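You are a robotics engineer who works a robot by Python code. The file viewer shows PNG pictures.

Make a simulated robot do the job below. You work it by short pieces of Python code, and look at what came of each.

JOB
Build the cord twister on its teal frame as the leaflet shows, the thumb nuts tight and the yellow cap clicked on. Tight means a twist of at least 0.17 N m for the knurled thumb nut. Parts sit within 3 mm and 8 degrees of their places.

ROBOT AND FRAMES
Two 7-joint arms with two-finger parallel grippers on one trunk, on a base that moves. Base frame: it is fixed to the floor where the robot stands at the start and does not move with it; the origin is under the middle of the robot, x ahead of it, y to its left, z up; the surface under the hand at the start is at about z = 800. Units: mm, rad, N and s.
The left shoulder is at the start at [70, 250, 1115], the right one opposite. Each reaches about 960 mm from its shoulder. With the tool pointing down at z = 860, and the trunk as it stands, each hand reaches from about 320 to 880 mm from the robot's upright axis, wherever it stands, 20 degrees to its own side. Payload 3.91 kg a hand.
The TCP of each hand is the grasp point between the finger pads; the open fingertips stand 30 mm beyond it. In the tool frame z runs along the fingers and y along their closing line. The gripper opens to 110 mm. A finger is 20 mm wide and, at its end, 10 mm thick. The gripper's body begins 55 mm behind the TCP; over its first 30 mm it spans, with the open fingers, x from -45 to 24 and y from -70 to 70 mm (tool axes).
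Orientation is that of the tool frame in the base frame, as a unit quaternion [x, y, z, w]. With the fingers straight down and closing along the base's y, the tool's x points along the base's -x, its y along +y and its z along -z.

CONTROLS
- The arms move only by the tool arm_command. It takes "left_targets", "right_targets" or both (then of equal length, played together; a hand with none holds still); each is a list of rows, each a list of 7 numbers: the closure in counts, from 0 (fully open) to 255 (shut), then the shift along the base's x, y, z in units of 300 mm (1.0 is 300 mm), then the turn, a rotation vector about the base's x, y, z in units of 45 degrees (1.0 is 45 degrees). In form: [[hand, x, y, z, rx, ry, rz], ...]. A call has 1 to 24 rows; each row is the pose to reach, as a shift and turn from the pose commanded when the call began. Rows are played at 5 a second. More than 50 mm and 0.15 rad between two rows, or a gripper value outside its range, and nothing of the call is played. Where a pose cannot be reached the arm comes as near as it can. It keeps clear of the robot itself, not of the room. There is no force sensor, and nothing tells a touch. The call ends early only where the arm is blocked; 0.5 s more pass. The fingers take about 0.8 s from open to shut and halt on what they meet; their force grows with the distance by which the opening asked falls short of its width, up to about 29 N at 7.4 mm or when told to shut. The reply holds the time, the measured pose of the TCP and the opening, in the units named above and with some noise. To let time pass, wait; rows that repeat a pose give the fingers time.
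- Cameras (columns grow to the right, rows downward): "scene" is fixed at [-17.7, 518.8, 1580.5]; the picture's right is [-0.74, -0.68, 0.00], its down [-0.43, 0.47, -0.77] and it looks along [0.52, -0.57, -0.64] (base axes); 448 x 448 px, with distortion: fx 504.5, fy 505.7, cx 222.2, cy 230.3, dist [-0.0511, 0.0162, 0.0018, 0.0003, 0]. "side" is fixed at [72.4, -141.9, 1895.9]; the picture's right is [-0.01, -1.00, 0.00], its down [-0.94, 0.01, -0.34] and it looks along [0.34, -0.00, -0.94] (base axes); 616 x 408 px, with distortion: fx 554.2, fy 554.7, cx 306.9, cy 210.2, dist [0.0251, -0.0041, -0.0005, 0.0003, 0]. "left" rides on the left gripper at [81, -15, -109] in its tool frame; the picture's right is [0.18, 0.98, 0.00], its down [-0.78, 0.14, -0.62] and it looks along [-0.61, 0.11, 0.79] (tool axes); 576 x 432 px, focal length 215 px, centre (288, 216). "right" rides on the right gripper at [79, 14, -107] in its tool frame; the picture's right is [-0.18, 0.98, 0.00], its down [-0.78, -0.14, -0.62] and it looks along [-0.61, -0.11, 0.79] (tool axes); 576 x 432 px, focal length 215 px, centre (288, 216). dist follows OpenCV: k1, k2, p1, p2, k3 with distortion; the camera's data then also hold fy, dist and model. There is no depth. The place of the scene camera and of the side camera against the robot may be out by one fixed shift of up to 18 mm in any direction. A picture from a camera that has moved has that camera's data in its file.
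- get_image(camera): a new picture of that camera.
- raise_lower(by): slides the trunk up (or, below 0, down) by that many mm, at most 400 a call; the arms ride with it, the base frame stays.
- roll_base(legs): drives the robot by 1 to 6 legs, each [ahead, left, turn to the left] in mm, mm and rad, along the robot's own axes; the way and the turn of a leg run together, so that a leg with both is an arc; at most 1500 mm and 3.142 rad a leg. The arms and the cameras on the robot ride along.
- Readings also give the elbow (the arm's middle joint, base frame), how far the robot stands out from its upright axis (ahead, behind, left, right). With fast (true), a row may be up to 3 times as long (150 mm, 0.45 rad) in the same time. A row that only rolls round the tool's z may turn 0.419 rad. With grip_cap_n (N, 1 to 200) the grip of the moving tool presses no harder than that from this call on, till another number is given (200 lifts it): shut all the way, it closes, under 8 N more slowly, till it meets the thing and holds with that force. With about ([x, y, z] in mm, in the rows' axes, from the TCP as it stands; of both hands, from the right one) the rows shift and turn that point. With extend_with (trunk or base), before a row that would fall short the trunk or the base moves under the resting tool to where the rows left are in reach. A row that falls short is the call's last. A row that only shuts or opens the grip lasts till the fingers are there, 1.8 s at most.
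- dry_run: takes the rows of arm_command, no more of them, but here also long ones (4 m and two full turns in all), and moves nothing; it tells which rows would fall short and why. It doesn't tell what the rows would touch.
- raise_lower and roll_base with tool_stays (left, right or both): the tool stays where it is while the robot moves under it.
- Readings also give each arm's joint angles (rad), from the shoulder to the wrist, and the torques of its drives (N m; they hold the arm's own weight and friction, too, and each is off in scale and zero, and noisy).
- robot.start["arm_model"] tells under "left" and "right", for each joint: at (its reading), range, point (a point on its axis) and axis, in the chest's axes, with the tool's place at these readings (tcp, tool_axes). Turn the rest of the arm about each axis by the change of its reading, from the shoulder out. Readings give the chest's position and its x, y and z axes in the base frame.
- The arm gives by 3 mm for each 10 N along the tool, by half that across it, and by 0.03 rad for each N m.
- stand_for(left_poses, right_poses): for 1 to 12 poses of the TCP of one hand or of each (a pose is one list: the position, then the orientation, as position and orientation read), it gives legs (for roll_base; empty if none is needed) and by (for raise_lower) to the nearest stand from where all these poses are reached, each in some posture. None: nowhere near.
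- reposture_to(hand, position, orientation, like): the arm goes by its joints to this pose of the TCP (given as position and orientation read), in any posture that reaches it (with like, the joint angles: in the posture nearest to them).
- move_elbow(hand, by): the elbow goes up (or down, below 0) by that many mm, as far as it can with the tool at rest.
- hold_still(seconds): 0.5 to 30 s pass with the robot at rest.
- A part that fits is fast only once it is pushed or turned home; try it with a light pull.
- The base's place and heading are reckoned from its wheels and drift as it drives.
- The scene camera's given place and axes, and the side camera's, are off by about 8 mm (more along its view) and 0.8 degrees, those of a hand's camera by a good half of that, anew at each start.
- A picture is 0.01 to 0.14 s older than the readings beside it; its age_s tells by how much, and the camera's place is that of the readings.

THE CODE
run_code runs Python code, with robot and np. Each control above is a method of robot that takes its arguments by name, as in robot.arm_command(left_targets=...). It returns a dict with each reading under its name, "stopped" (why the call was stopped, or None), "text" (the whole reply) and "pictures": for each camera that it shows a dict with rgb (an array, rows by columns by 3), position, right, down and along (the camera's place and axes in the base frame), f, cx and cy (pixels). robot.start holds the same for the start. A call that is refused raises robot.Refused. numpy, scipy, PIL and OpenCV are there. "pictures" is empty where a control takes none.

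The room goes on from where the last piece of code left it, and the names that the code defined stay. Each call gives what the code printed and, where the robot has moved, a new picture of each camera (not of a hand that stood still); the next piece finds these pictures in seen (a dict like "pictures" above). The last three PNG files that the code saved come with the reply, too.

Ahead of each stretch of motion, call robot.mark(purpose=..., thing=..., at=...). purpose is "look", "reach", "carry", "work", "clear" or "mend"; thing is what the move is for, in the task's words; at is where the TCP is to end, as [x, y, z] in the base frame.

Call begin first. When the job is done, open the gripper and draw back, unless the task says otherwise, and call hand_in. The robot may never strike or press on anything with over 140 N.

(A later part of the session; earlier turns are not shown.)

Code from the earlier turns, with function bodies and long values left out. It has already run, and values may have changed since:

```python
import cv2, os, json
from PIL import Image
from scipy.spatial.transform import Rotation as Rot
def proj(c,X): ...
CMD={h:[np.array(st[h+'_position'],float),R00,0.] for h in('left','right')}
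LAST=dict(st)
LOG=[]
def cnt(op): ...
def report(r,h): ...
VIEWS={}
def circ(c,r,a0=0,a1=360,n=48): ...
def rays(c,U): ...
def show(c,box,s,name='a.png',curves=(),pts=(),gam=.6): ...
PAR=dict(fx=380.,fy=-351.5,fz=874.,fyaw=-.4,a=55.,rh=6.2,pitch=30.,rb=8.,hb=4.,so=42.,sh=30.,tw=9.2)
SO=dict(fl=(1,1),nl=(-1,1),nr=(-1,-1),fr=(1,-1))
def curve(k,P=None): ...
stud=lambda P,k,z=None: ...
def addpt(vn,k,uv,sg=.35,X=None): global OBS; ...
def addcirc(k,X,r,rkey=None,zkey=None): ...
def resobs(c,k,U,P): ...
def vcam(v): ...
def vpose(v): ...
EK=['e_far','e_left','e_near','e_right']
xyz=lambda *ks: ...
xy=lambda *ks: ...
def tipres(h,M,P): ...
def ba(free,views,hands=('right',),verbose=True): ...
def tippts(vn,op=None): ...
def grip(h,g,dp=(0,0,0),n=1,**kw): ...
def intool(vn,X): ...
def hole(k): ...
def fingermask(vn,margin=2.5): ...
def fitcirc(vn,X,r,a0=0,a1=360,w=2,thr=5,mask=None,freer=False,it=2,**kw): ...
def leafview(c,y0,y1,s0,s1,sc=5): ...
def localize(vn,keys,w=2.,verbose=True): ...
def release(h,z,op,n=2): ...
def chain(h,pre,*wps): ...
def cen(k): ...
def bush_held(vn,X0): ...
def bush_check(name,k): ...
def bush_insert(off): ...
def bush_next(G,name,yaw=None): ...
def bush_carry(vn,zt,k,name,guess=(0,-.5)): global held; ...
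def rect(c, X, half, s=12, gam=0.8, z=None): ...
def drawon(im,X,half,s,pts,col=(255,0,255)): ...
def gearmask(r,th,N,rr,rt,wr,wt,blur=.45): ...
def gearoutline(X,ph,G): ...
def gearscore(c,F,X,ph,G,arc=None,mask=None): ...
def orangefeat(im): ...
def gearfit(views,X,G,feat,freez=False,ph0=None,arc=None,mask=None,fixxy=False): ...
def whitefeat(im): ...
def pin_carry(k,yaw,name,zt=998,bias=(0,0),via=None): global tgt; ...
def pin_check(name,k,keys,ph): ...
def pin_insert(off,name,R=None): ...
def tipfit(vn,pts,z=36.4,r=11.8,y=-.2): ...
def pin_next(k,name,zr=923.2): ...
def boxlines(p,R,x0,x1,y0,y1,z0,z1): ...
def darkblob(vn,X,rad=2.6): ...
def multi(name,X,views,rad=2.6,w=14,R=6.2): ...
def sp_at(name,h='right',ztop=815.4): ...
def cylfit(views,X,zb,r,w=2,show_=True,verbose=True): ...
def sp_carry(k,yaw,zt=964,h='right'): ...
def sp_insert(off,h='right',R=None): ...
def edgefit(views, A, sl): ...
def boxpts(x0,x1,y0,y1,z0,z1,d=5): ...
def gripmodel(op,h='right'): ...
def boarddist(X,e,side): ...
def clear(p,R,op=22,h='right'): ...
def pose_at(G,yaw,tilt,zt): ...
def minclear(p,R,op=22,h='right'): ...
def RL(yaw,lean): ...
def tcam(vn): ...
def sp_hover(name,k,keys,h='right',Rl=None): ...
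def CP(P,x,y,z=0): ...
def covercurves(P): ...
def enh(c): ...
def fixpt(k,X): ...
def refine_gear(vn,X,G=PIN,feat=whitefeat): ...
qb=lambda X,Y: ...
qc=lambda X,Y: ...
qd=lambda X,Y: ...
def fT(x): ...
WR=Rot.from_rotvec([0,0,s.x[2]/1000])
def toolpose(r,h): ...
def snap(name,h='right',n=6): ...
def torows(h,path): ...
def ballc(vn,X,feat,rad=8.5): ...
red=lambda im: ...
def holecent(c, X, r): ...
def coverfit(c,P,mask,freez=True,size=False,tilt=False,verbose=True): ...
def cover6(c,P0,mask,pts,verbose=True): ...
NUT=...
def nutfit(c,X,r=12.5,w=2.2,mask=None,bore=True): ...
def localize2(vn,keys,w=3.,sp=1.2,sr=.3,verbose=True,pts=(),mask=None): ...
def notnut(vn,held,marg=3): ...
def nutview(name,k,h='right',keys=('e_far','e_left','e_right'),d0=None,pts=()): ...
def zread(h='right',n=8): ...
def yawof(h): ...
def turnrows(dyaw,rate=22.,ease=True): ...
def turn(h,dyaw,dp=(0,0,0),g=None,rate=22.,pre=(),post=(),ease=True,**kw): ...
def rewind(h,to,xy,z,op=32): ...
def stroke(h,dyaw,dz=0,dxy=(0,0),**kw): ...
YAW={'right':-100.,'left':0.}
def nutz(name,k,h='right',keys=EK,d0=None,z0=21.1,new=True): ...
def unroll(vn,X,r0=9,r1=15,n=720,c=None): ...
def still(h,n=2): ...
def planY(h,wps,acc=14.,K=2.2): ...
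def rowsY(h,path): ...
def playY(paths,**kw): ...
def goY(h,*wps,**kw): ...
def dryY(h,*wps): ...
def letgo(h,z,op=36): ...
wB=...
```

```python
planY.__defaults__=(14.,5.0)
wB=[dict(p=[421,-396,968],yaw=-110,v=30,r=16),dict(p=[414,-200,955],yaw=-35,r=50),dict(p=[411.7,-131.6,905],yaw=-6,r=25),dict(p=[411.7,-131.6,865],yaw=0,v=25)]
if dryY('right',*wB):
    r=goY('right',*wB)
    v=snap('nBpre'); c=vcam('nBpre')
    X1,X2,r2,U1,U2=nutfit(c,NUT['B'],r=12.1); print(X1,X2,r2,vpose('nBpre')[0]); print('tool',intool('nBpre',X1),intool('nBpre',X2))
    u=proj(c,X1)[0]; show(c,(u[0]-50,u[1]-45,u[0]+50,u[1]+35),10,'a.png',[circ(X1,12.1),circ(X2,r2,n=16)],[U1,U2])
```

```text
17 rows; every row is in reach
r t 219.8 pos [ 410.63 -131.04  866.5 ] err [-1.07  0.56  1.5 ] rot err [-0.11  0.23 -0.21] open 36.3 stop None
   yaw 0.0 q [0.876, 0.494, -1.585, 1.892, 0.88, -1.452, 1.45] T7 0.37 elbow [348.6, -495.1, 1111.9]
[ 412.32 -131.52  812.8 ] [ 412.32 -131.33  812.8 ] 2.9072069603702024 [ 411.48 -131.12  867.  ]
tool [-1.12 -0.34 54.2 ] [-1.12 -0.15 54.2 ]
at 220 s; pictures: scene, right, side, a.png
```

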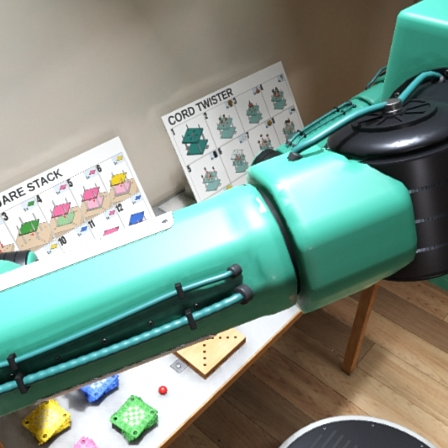

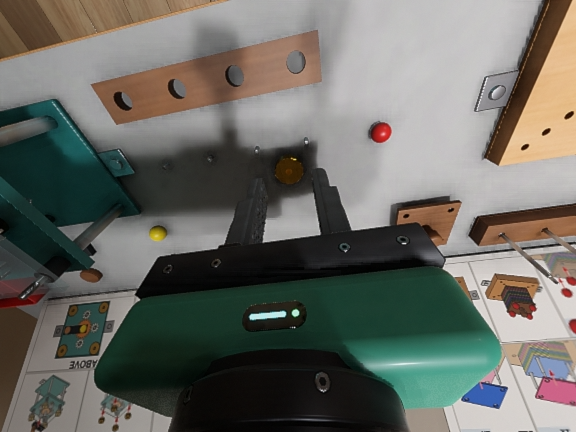

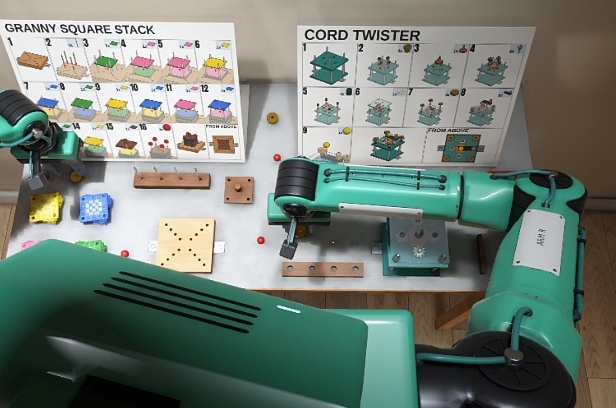

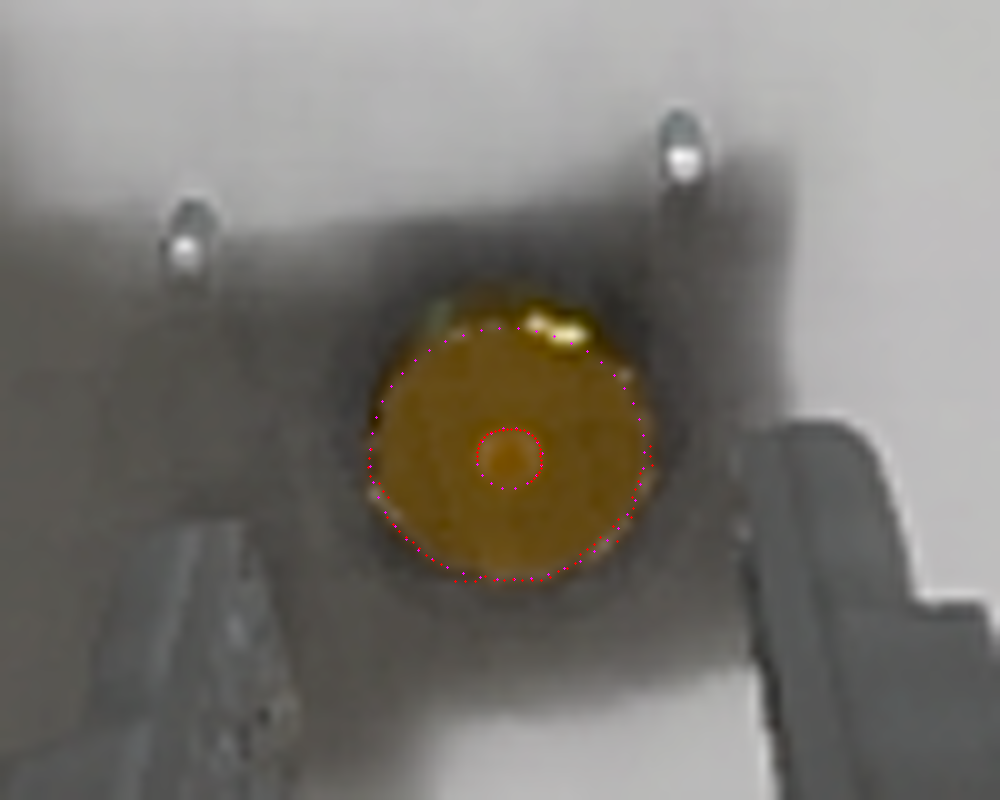

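```python
c0=CMD['right'][0]
r=goY('right',dict(p=[c0[0]+1.0,c0[1],832.6],v=14))
v=snap('nBat'); c=vcam('nBat')
X1,X2,r2,U1,U2=nutfit(c,[412.3,-131,812.8],r=12.1,mask=fingermask('nBat',1)); t1,t2=intool('nBat',X1),intool('nBat',X2); print('tool',t1,t2)
assert np.abs(t1[:2]).max()<1.5
r=grip('right',255)
S=stud(PAR,'nr'); H=S[:2]-[1.2,1.5]
w=[dict(p=[412.7,-134,915],yaw=25,v=32,r=40),dict(p=[392,-215,976],yaw=90,r=45),dict(p=[H[0],H[1],972],yaw=196,r=18),dict(p=[H[0],H[1],947.5],yaw=205,v=14)]
if dryY('right',*w) and 22<r['right_opening']<26:
    robot.mark(purpose='carry',thing='thumb nut',at=[S[0],S[1],935])
    r=goY('right',*w)
    v=snap('nBhov'); v['d']=np.array([1.,1.3,0,0,0,0])
    p,R=localize2('nBhov',EK,w=1.8,mask=notnut('nBhov',np.array([0,0,21.1])))
    ct=tcam('nBhov'); X2,r2,U2=fitcirc(ct,[0,-.2,21.1],2.8,w=1.5,freer=True); X1,r1,U1=fitcirc(ct,[0,-.2,21.1],12.1,100,260,w=1.5,mask=fingermask('nBhov',.5))
    B=p+R.apply((X1+X2)/2+[0,0,14]); print('bore',X2,r2,'outer',X1,'bottom',B,'off',S-B)
    cv_=[curve(x) for x in EK]+[circ(stud(PAR,kk,z),2.5,n=12) for z in(30,) for kk in SO]+[circ(stud(PAR,kk,z),6,n=24) for z in(0,) for kk in SO]+[circ(p+R.apply(X2),12.1),circ(stud(PAR,'fr',33),12.1)]
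    show(vcam('nBhov'),(150,20,400,250),5,'a.png',cv_,gam=.7)
```

```text
r t 220.8 pos [ 413.33 -132.44  833.8 ] err [ 0.63 -0.84  1.2 ] rot err [-0.11  0.23 -0.21] open 36.3 stop None
   yaw 0.0 q [0.85, 0.478, -1.614, 1.822, 0.85, -1.393, 1.429] T7 0.32 elbow [346.1, -488.8, 1101.8]
tool [ 0.5   0.37 21.21] [ 0.83  0.94 21.21]
r t 221.6 pos [ 412.43 -131.64  833.3 ] err [-0.27 -0.04  0.7 ] rot err [-0.    0.23 -0.21] open 23.4 stop None
29 rows; every row is in reach
r t 225.1 pos [ 381.76 -247.45  976.1 ] err [-0.17 -0.17  0.82] rot err [-0.19  0.13 -0.03] open 23.4 stop None
   yaw 109.0 q [1.292, 0.833, -1.843, 2.269, 1.107, -1.342, -0.384] T7 0.28 elbow [341.6, -600.6, 1263.2]
r t 229.0 pos [ 336.21 -394.06  948.1 ] err [0.33 0.87 0.6 ] rot err [ 0.05 -0.22 -0.27] open 23.4 stop None
   yaw 205.0 q [1.428, 1.257, -2.157, 2.332, 0.988, -1.101, -2.34] T7 0.4 elbow [206.6, -696.0, 1315.1]
nBhov pose [ 336.99 -393.66  947.47] d [ 0.65  1.4  -1.11] [-0.03  0.06 -0.03] vs cmd [ 1.11  1.27 -0.03] sd [0.24 0.27 0.27] [('e_far', 24, 0.13), ('e_left', 30, 0.13), ('e_near', 29, 0.13), ('e_right', 30, 0.8)]
bore [ 0.84 -0.15 21.1 ] 2.656533318233248 outer [ 0.91 -0.23 21.1 ] bottom [ 337.8  -393.07  912.38] off [-0.72 -0.36 -5.99]
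at 229 s; pictures: scene, right, side, a.png
```

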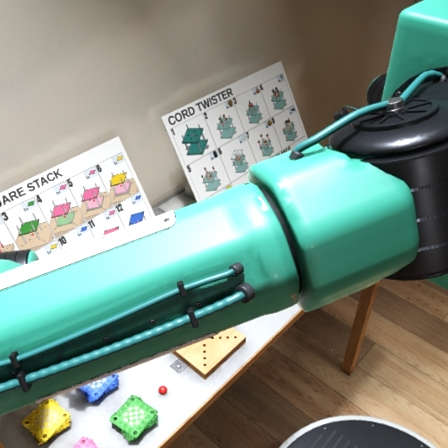

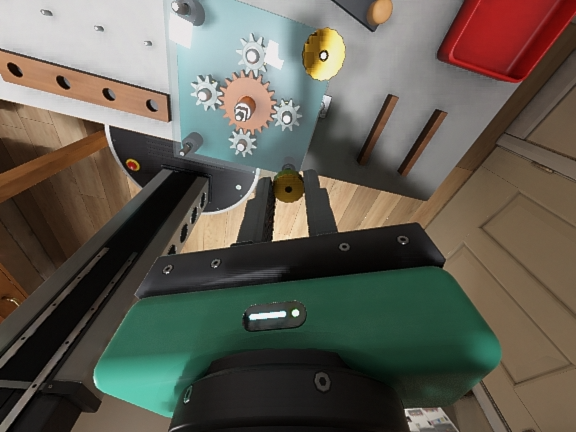

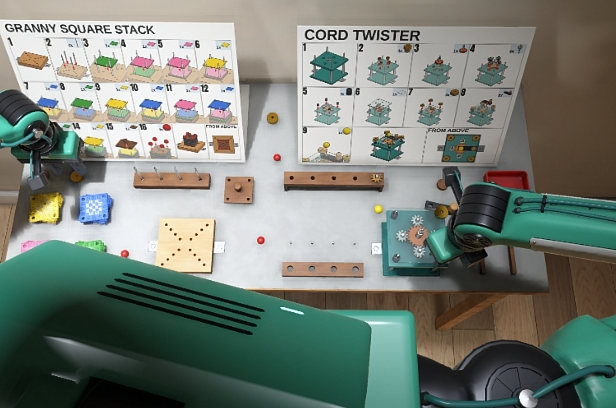

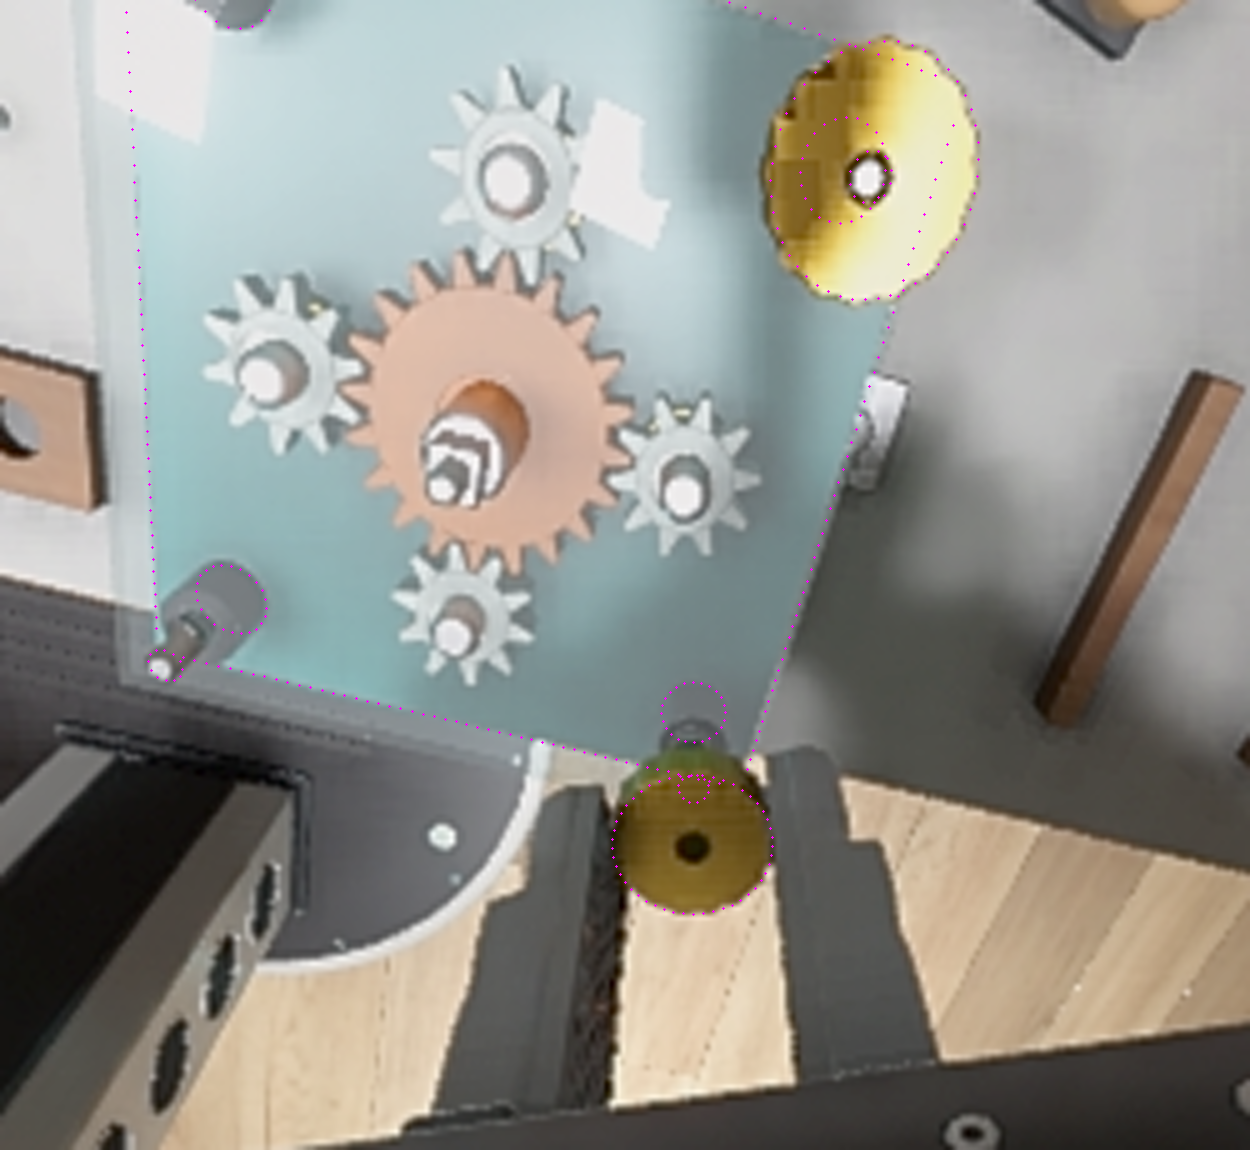

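```python
c0=CMD['right'][0]+[-.15,-.1,0]; XY=c0[:2].copy()
r=goY('right',dict(p=[c0[0],c0[1],941],v=4,r=1),dict(p=[c0[0],c0[1],932.3],v=4))
p,R=nutz('nBin','nr',d0=VIEWS['nBhov']['d'],z0=22.2)
if 933.5<p[2]<936.3:
    robot.mark(purpose='work',thing='thumb nut',at=[S[0],S[1],931])
    r=stroke('right',-303,dz=-.3,dxy=(.7,-.2))
    nutz('nBs1b','nr',d0=[.3,1.3,0,0,0,0],z0=22.2)
    cv_=[curve(x) for x in EK]
    show(vcam('nBs1b'),(170,20,420,250),4,'a.png',cv_,gam=.7)
```

```text
r t 230.1 pos [ 335.61 -394.46  935.3 ] err [-0.12  0.57  3.  ] rot err [-0.06 -0.25 -0.27] open 23.4 stop None
   yaw 205.0 q [1.381, 1.241, -2.14, 2.309, 0.962, -1.089, -2.332] T7 0.19 elbow [208.2, -694.2, 1307.6]
nBin pose [ 336.3  -393.69  934.51] d [ 0.71  1.7  -0.93] [ 0.02 -0.04 -0.02] vs cmd [0.57 1.35 2.21] sd [0.2  0.23 0.24] [('e_far', 15, 0.51), ('e_left', 29, 0.15), ('e_near', 24, 0.13), ('e_right', 12, 0.22)]
   bore [ 0.24 -0.25 22.2 ] outer [ 0.25 -0.26 22.2 ] top above plate / side miss [(36.84, 0.22), (36.82, 0.23)] TCP above plate 58.12
r t 233.5 pos [ 336.21 -394.76  934.7 ] err [-0.22  0.47  2.7 ] rot err [-0.15  0.17 -0.17] open 23.4 stop None
   yaw -98.0 q7 2.841 torques [10.66, 7.32, 3.16, 3.58, -0.21, 0.59, 0.27] elbow [168.0, -697.5, 1258.7]
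nBs1b pose [ 337.19 -393.95  933.92] d [ 0.24  1.7  -0.69] [ 0.07 -0.02  0.04] vs cmd [0.76 1.29 1.92] sd [0.24 0.18 0.23] [('e_far', 36, 0.07), ('e_left', 24, 0.19), ('e_near', 34, 0.13), ('e_right', 26, 0.12)]
   bore [ 0.4  -0.07 22.2 ] outer [ 0.43 -0.31 22.2 ] top above plate / side miss [(35.55, -0.08), (35.58, 0.16)] TCP above plate 57.54
at 233 s; pictures: scene, right, side, a.png
```

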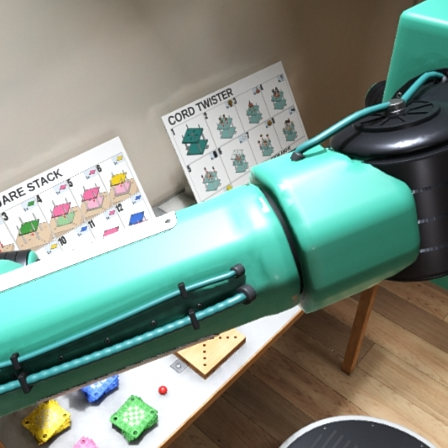

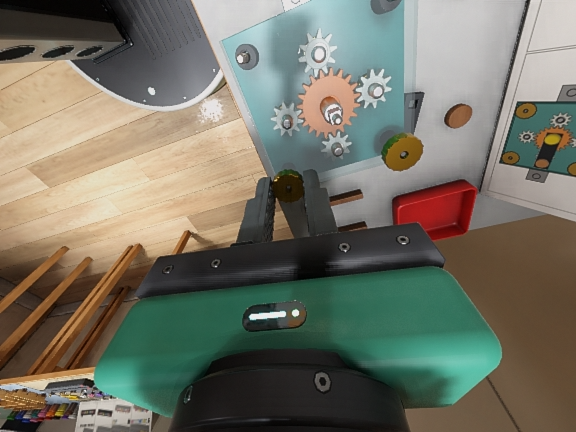

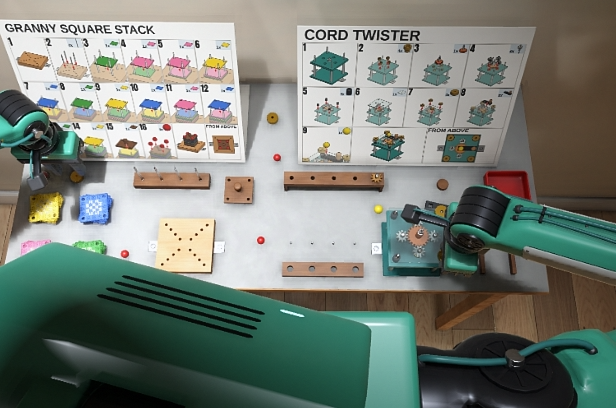

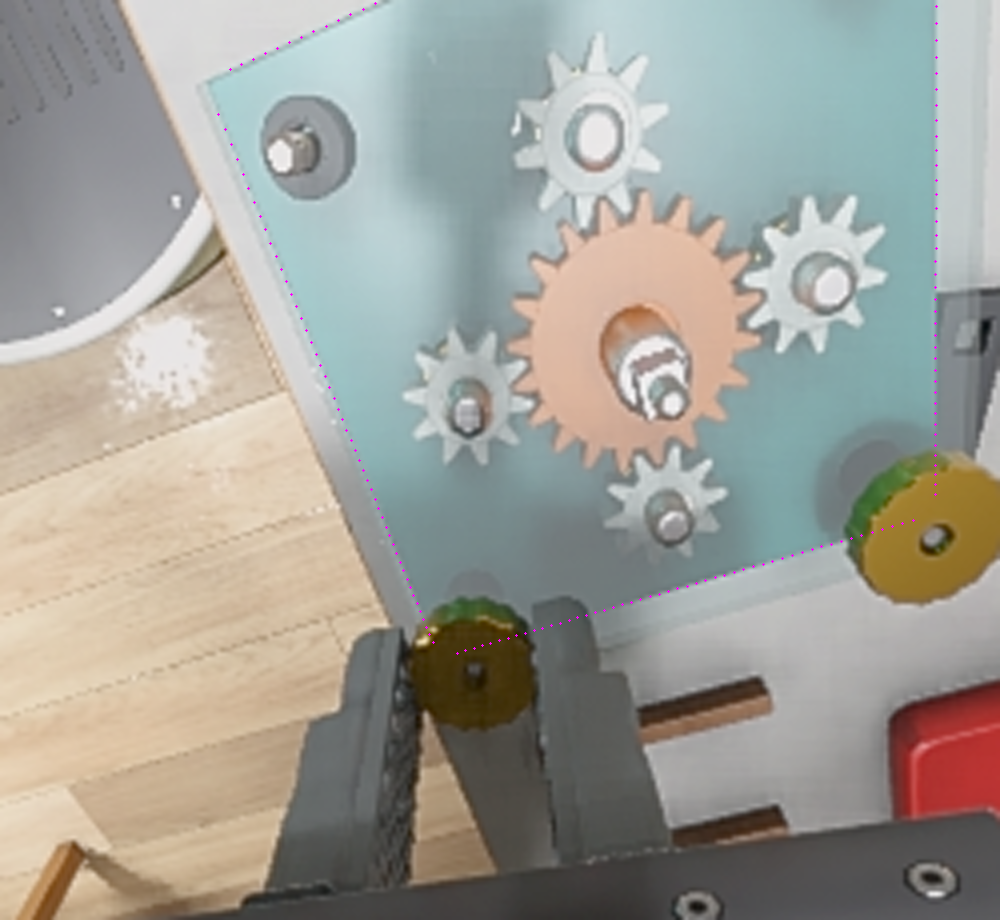

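```python
def cycle(h,k,name,ytop,yend,xy,z,dxy,dz=-1.,keysA=EK,keysB=EK,dA=(1,1.3,0),dB=(.3,1.4,-.3),z0=22.2):
    r=rewind(h,ytop,xy,z); op0=r[h+'_opening']
    pa,_=nutz(name+'a',k,h,keys=keysA,d0=list(dA)+[0,0,0],z0=z0)
    r=stroke(h,yend-ytop,dz=dz,dxy=dxy,rate=23)
    pb,_=nutz(name+'b',k,h,keys=keysB,d0=list(dB)+[0,0,0],z0=z0)
    print('== sank',round(pa[2]-pb[2],2),'opening',op0,r[h+'_opening'],'T7',r[h+'_joint torques'][6]); return r,op0
for i,z in((2,933.9),(3,933.2),(4,932.5)):
    r,op0=cycle('right','nr','nBs%d'%i,222,-98,XY+[.2,0],z,(.5,0))
    if r['right_joint torques'][6]>.45 or abs(r['right_opening']-op0)>.25: break
Image.fromarray(np.hstack([show(vcam(n_),(263,150,313,215),9,None,gam=.55) for n_ in('nBs1b','nBs%da'%i,'nBs%db'%i)])).save('a.png')
```

```text
r t 238.3 pos [ 336.41 -394.76  934.2 ] err [0.48 0.27 0.3 ] rot err [-0.07 -0.15 -0.04] open 23.9 stop None
   yaw -138.0 q7 -2.637 torques [12.84, 3.1, 3.03, 3.22, 0.12, -0.41, 0.35] elbow [211.3, -691.9, 1304.8]
nBs2a pose [ 337.62 -393.12  934.75] d [ 1.31  1.82 -0.51] [0.02 0.03 0.01] vs cmd [1.68 1.92 0.85] sd [0.2  0.23 0.21] [('e_far', 22, 0.15), ('e_left', 32, 0.14), ('e_near', 36, 0.13), ('e_right', 16, 0.0)]
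   bore [-0.31 -0.22 22.2 ] outer [-0.11 -0.3  22.2 ] top above plate / side miss [(35.67, 0.14), (35.37, 0.27)] TCP above plate 58.36
r t 241.7 pos [ 336.81 -394.56  932.  ] err [ 0.38  0.47 -0.9 ] rot err [ 0.16 -0.01 -0.33] open 23.9 stop None
   yaw -98.0 q7 2.85 torques [10.51, 8.04, 2.12, 2.18, -0.08, -0.45, 0.36] elbow [173.2, -697.8, 1263.6]
nBs2b pose [ 337.3  -392.89  934.01] d [0.48 1.9  0.47] [-0.03 -0.03  0.01] vs cmd [0.87 2.14 1.11] sd [0.23 0.18 0.23] [('e_far', 36, 0.01), ('e_left', 26, 0.13), ('e_near', 38, 0.12), ('e_right', 28, 0.12)]
   bore [-0.3  -0.32 22.2 ] outer [-0.34 -0.34 22.2 ] top above plate / side miss [(35.0, 0.23), (35.06, 0.24)] TCP above plate 57.63
== sank 0.73 opening 23.9 23.9 T7 0.36
r t 246.4 pos [ 336.21 -394.66  933.7 ] err [0.28 0.37 0.5 ] rot err [ 0.11  0.04 -0.15] open 23.5 stop None
   yaw -138.0 q7 -2.637 torques [12.69, 1.95, 2.4, 3.93, 0.16, -0.03, 0.35] elbow [209.4, -693.3, 1303.5]
nBs3a pose [ 336.97 -393.64  933.3 ] d [ 0.38  2.12 -0.64] [ 0.03 -0.05  0.04] vs cmd [1.04 1.39 0.1 ] sd [0.2  0.23 0.2 ] [('e_far', 21, 0.12), ('e_left', 35, 0.22), ('e_near', 34, 0.13), ('e_right', 16, 0.09)]
   bore [-0.09 -0.28 22.2 ] outer [ 0.15 -0.27 22.2 ] top above plate / side miss [(35.31, 0.15), (34.92, 0.19)] TCP above plate 56.91
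r t 249.8 pos [ 336.91 -395.26  932.6 ] err [ 0.48 -0.23  0.4 ] rot err [ 0.16 -0.01 -0.42] open 23.6 stop None
   yaw -98.0 q7 2.845 torques [10.39, 8.76, 2.92, 4.25, 0.34, -0.17, 0.2] elbow [170.4, -700.5, 1260.4]
nBs3b pose [ 337.24 -393.8   932.47] d [ 0.45  2.15 -0.45] [ 0.   -0.01  0.05] vs cmd [0.81 1.23 0.27] sd [0.23 0.18 0.23] [('e_far', 36, 0.01), ('e_left', 24, 0.25), ('e_near', 37, 0.14), ('e_right', 26, 0.12)]
   bore [ 1.2   0.13 22.2 ] outer [-0.06 -0.29 22.2 ] top above plate / side miss [(32.23, -0.17), (34.44, 0.02)] TCP above plate 56.08
== sank 0.83 opening 23.5 23.6 T7 0.2
r t 254.2 pos [ 336.51 -395.06  932.8 ] err [ 0.58 -0.03  0.3 ] rot err [-0.04  0.11 -0.25] open 23.6 stop None
   yaw -138.0 q7 -2.634 torques [13.25, 2.0, 3.89, 3.64, -0.24, -0.34, 0.3] elbow [211.8, -692.8, 1306.1]
nBs4a pose [ 336.95 -393.71  932.73] d [ 0.21  2.26 -0.03] [ 0.06 -0.05 -0.01] vs cmd [1.02 1.32 0.23] sd [0.2  0.22 0.2 ] [('e_far', 21, 0.12), ('e_left', 31, 0.22), ('e_near', 34, 0.12), ('e_right', 15, 0.01)]
   bore [ 0.19 -0.26 22.2 ] outer [ 0.39 -0.24 22.2 ] top above plate / side miss [(34.44, 0.15), (34.1, 0.17)] TCP above plate 56.34
r t 257.6 pos [ 337.01 -395.26  932.1 ] err [ 0.58 -0.23  0.6 ] rot err [ 0.    0.   -0.33] open 23.4 stop None
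   yaw -98.0 q7 2.845 torques [11.04, 8.42, 2.71, 4.01, 0.11, -0.32, 0.17] elbow [167.8, -698.6, 1262.0]
nBs4b pose [ 337.07 -393.9   931.71] d [-0.16  2.55  0.05] [ 0.04 -0.    0.02] vs cmd [0.64 1.13 0.21] sd [0.23 0.18 0.22] [('e_far', 36, 0.04), ('e_left', 23, 0.15), ('e_near', 36, 0.12), ('e_right', 26, 0.01)]
   bore [ 1.34 -0.11 22.2 ] outer [ 0.27 -0.26 22.2 ] top above plate / side miss [(31.69, 0.22), (33.5, 0.17)] TCP above plate 55.33
== sank 1.01 opening 23.6 23.4 T7 0.17
at 258 s; pictures: scene, side, a.png
```

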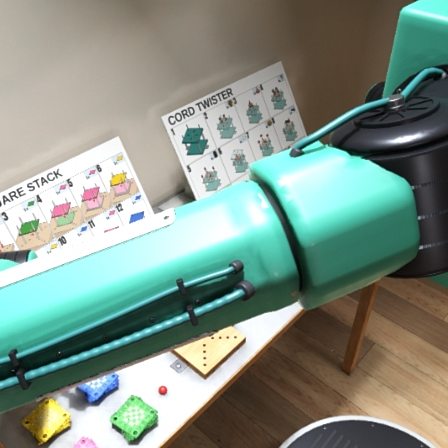

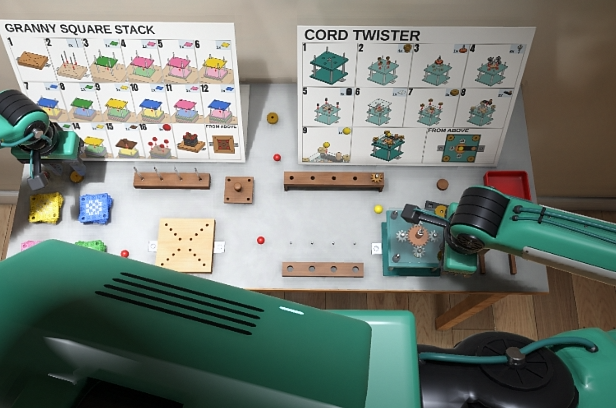

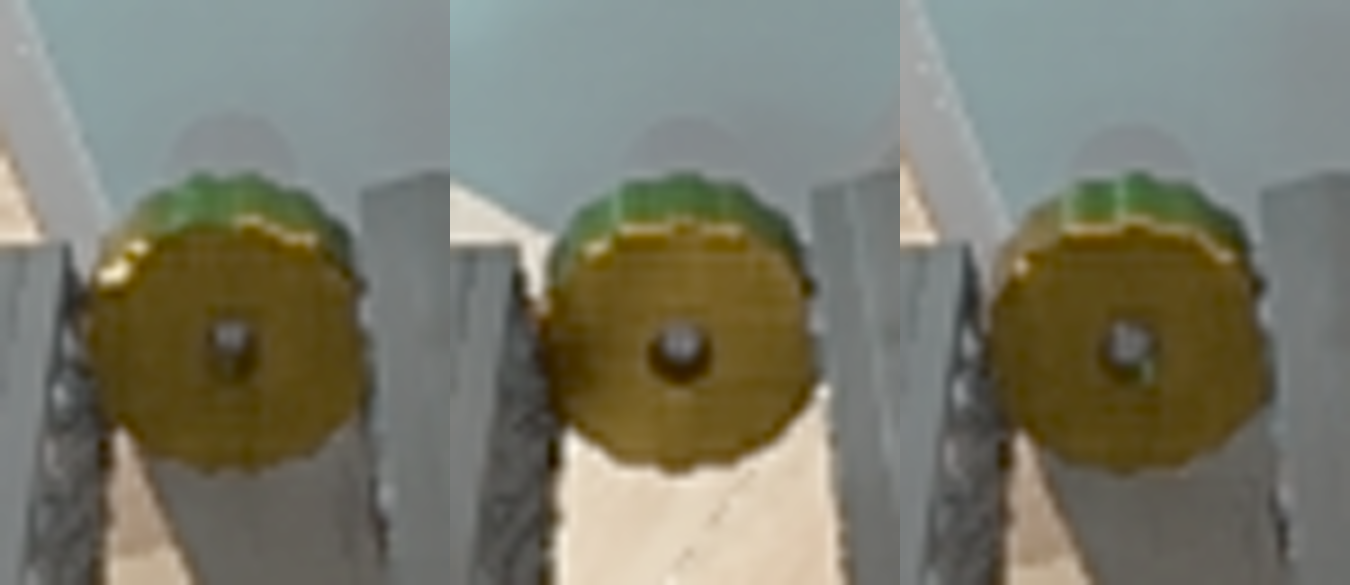

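```python
def tighten(h,dyaw,dp=(0,0,0),rate=22,tail=(4,2.5,2,2)):
    p0,R0_,g=CMD[h]; Wi=WR.inv(); A=abs(dyaw)-sum(tail); dp=np.array(dp,float)
    a=np.r_[turnrows(A,rate) if A>0 else [],max(A,0)+np.cumsum(tail)]; tot=a[-1]
    rows=[[float(g)]+(Wi.apply(dp*x/tot)/300).tolist()+[0.,0.,float(-x/45)] for x in a]
    r=robot.arm_command(**{h+'_targets':rows})
    CMD[h]=[p0+dp,Rot.from_euler('z',-tot,degrees=True)*R0_,g]; YAW[h]-=tot
    LAST.update(r); LOG.append({k_:v for k_,v in r.items() if k_!='pictures'}); report(r,h)
    print('   yaw',YAW[h],'q7',r[h+'_joint angles'][6],'T7',r[h+'_joint torques'][6])
    if r['stopped']: print(r['text']); raise RuntimeError('stopped')
    return r
r=rewind('right',222,XY+[.2,0],931.7)
nutz('nBs5a','nr',d0=[1,1.3,0,0,0,0],z0=22.2)
r=tighten('right',250,dp=(.5,0,-.5))
nutz('nBs5b','nr',d0=[.3,1.4,-.3,0,0,0],z0=22.2)
Image.fromarray(np.hstack([show(vcam(n_),(266,158,311,208),13,None,gam=.55) for n_ in('nBs5a','nBs5b')])).save('a.png')
```

```text
r t 262.0 pos [ 336.61 -394.96  932.3 ] err [0.68 0.07 0.6 ] rot err [ 0.21  0.08 -0.04] open 23.9 stop None
   yaw -138.0 q7 -2.635 torques [13.19, 1.9, 4.01, 3.24, -0.08, -0.25, 0.25] elbow [210.9, -694.4, 1305.5]
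nBs5a pose [ 336.99 -393.69  932.16] d [ 0.4   2.08 -0.01] [ 0.04  0.01 -0.06] vs cmd [1.06 1.35 0.46] sd [0.2  0.22 0.2 ] [('e_far', 21, 0.12), ('e_left', 27, 0.13), ('e_near', 32, 0.01), ('e_right', 17, 0.03)]
   bore [-0.02 -0.49 22.2 ] outer [ 0.42 -0.32 22.2 ] top above plate / side miss [(34.11, 0.34), (33.35, 0.25)] TCP above plate 55.78
r t 265.6 pos [ 337.41 -394.86  930.4 ] err [ 0.98  0.17 -0.8 ] rot err [ 0.03  0.11 -0.22] open 23.7 stop None
   yaw -28.0 q7 1.644 T7 0.27
nBs5b pose [ 336.68 -393.1   931.13] d [-0.54  1.64 -0.03] [0.03 0.02 0.03] vs cmd [ 0.24  1.94 -0.07] sd [0.19 0.25 0.51] [('e_far', 32, 0.11), ('e_left', 50, 0.12), ('e_near', 50, 0.11)]
   bore [ 0.11  0.57 22.2 ] outer [-0.61 -0.23 22.2 ] top above plate / side miss [(31.22, -0.56), (32.62, 0.1)] TCP above plate 54.74
at 266 s; pictures: scene, right, side, a.png
```

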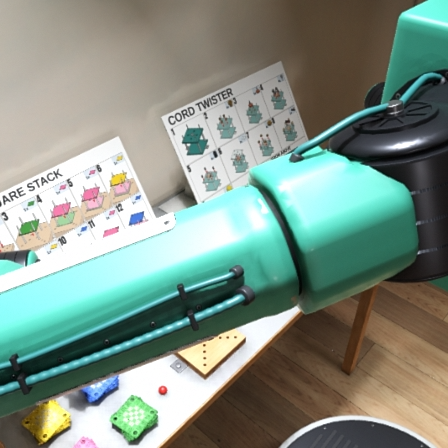

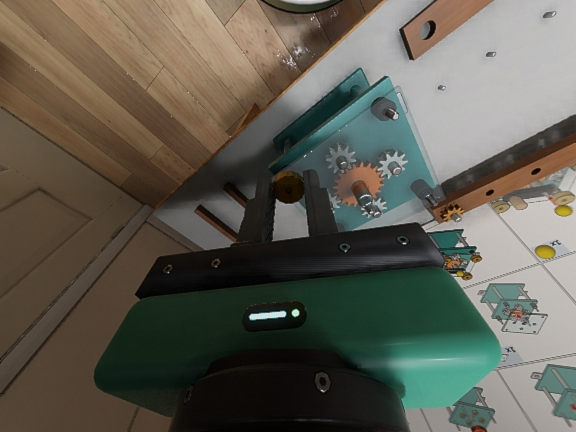

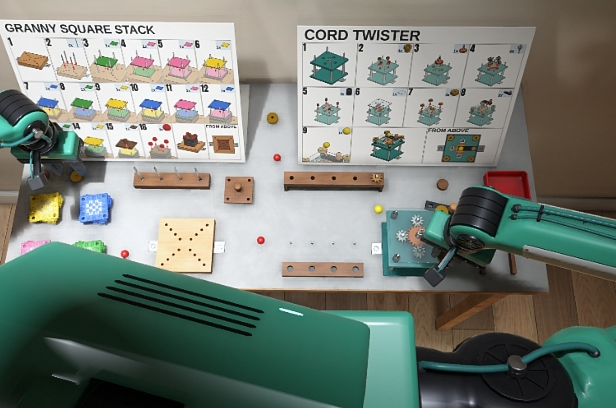

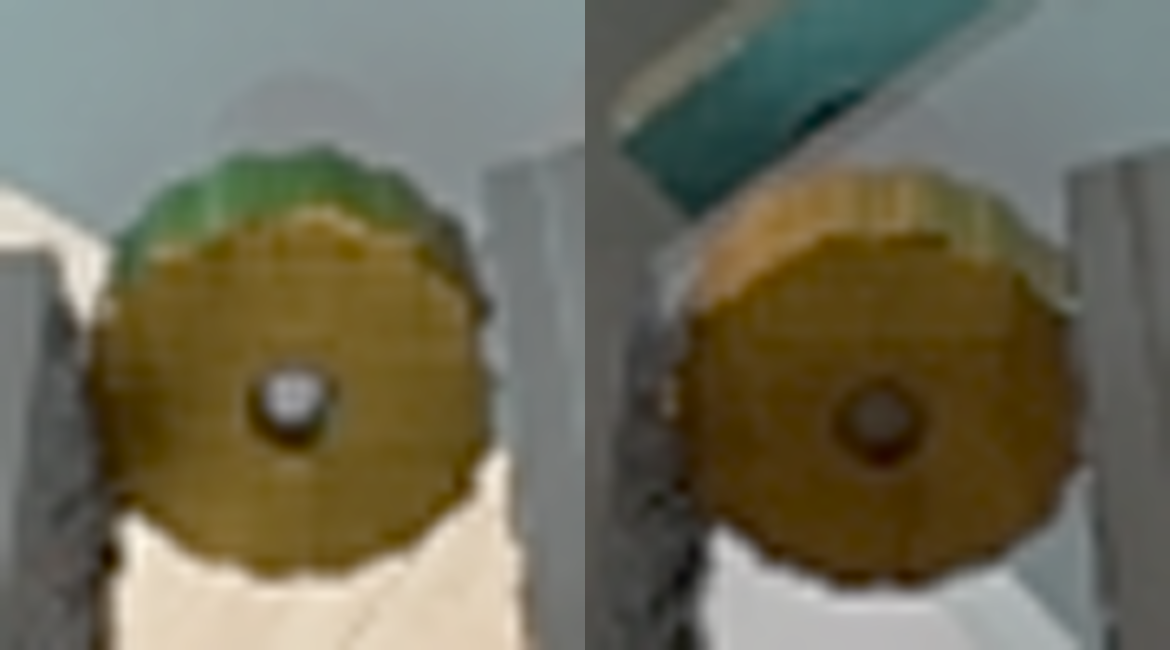

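```python
def topview(vn,X,half=16,s=16):
    c=vcam(vn); a,b=np.meshgrid(np.arange(half,-half,-1/s),np.arange(half,-half,-1/s))
    P=np.stack([X[0]+b,X[1]+a,X[2]+0*a],-1); u=proj(c,P.reshape(-1,3)).reshape(*a.shape,2).astype(np.float32)
    return (255*(cv2.remap(c['rgb'],u[...,0],u[...,1],cv2.INTER_CUBIC)/255.)**.55).astype(np.uint8)
r=stroke('right',-8,rate=4,ease=False)
nutz('nBs5c','nr',d0=[.3,1.4,-.3,0,0,0],z0=22.2)
a=np.hstack([show(vcam(n_),(268,166,308,206),13,None,gam=.55) for n_ in('nBs5b','nBs5c')])
b=np.hstack([topview(n_,stud(PAR,'nr',33),16.25) for n_ in('nBs5b','nBs5c')])
Image.fromarray(np.vstack([a,b])).save('a.png')
```

```text
r t 266.2 pos [ 337.21 -394.66  930.3 ] err [ 0.78  0.37 -0.9 ] rot err [0.18 0.18 0.49] open 23.7 stop None
   yaw -36.0 q7 1.766 torques [11.5, 8.98, 3.93, 3.18, 0.06, -0.34, 0.52] elbow [177.2, -697.4, 1265.6]
nBs5c pose [ 336.38 -392.87  931.06] d [-0.62  2.32  0.01] [0.06 0.01 0.04] vs cmd [-0.05  2.16 -0.14] sd [0.18 0.24 0.49] [('e_far', 38, 0.02), ('e_left', 48, 0.02), ('e_near', 50, 0.01)]
   bore [-0.64 -0.2  22.2 ] outer [-0.97 -0.15 22.2 ] top above plate / side miss [(31.88, 0.18), (32.41, 0.08)] TCP above plate 54.68
at 266 s; pictures: scene, right, side, a.png
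```

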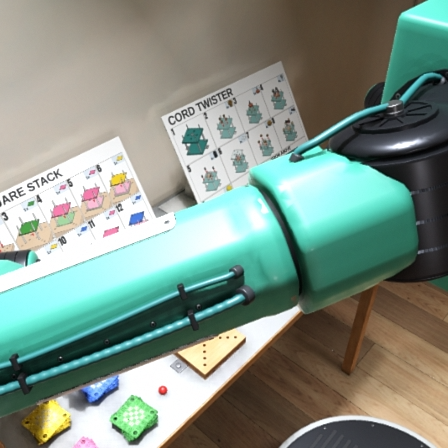

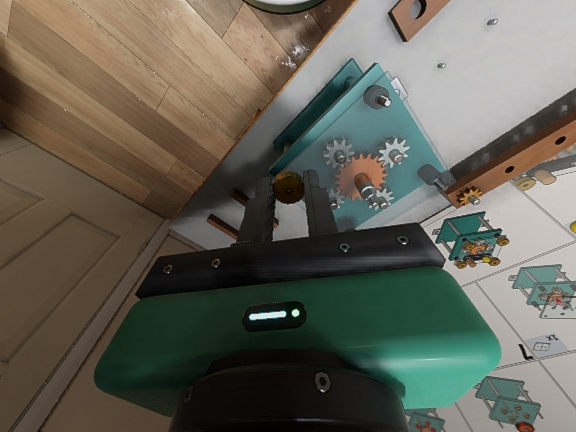

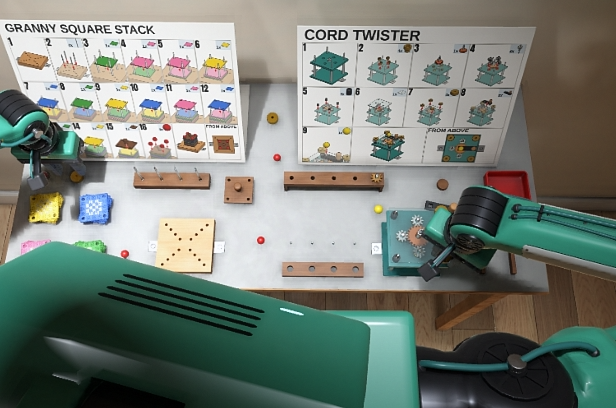

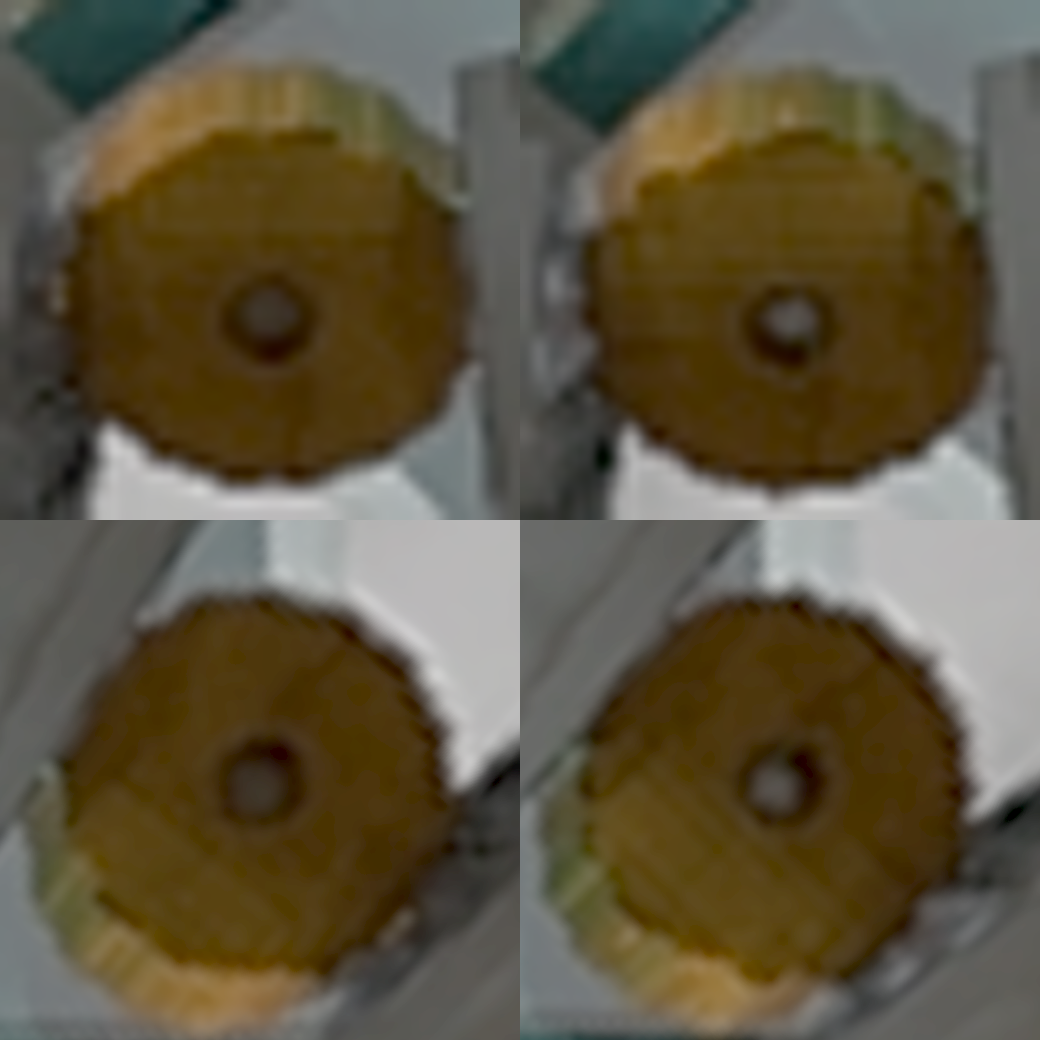

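```python
r=stroke('right',-6,rate=2,ease=False)
nutz('nBs5d','nr',d0=[-.3,2,0,0,0,0],z0=22.2)
a=np.hstack([show(vcam(n_),(268,166,308,206),13,None,gam=.55) for n_ in('nBs5b','nBs5c','nBs5d')])
b=np.hstack([topview(n_,stud(PAR,'nr',33),16.25) for n_ in('nBs5b','nBs5c','nBs5d')])
Image.fromarray(np.vstack([a,b])).save('a.png')
```

```text
r t 267.1 pos [ 337.31 -394.66  930.3 ] err [ 0.88  0.37 -0.9 ] rot err [-0.21  0.08  0.33] open 23.8 stop None
   yaw -42.0 q7 1.878 torques [11.19, 7.43, 3.33, 3.12, 0.12, -0.23, 0.43] elbow [178.9, -699.5, 1267.1]
nBs5d pose [ 336.51 -392.81  931.42] d [-0.38  2.41  0.12] [ 0.07 -0.    0.11] vs cmd [0.07 2.22 0.22] sd [0.18 0.22 0.47] [('e_far', 41, 0.01), ('e_left', 48, 0.12), ('e_near', 50, 0.11)]
   bore [-0.06  0.32 22.2 ] outer [-0.72 -0.29 22.2 ] top above plate / side miss [(31.51, -0.21), (32.76, 0.27)] TCP above plate 55.04
at 267 s; pictures: scene, right, side, a.png
```

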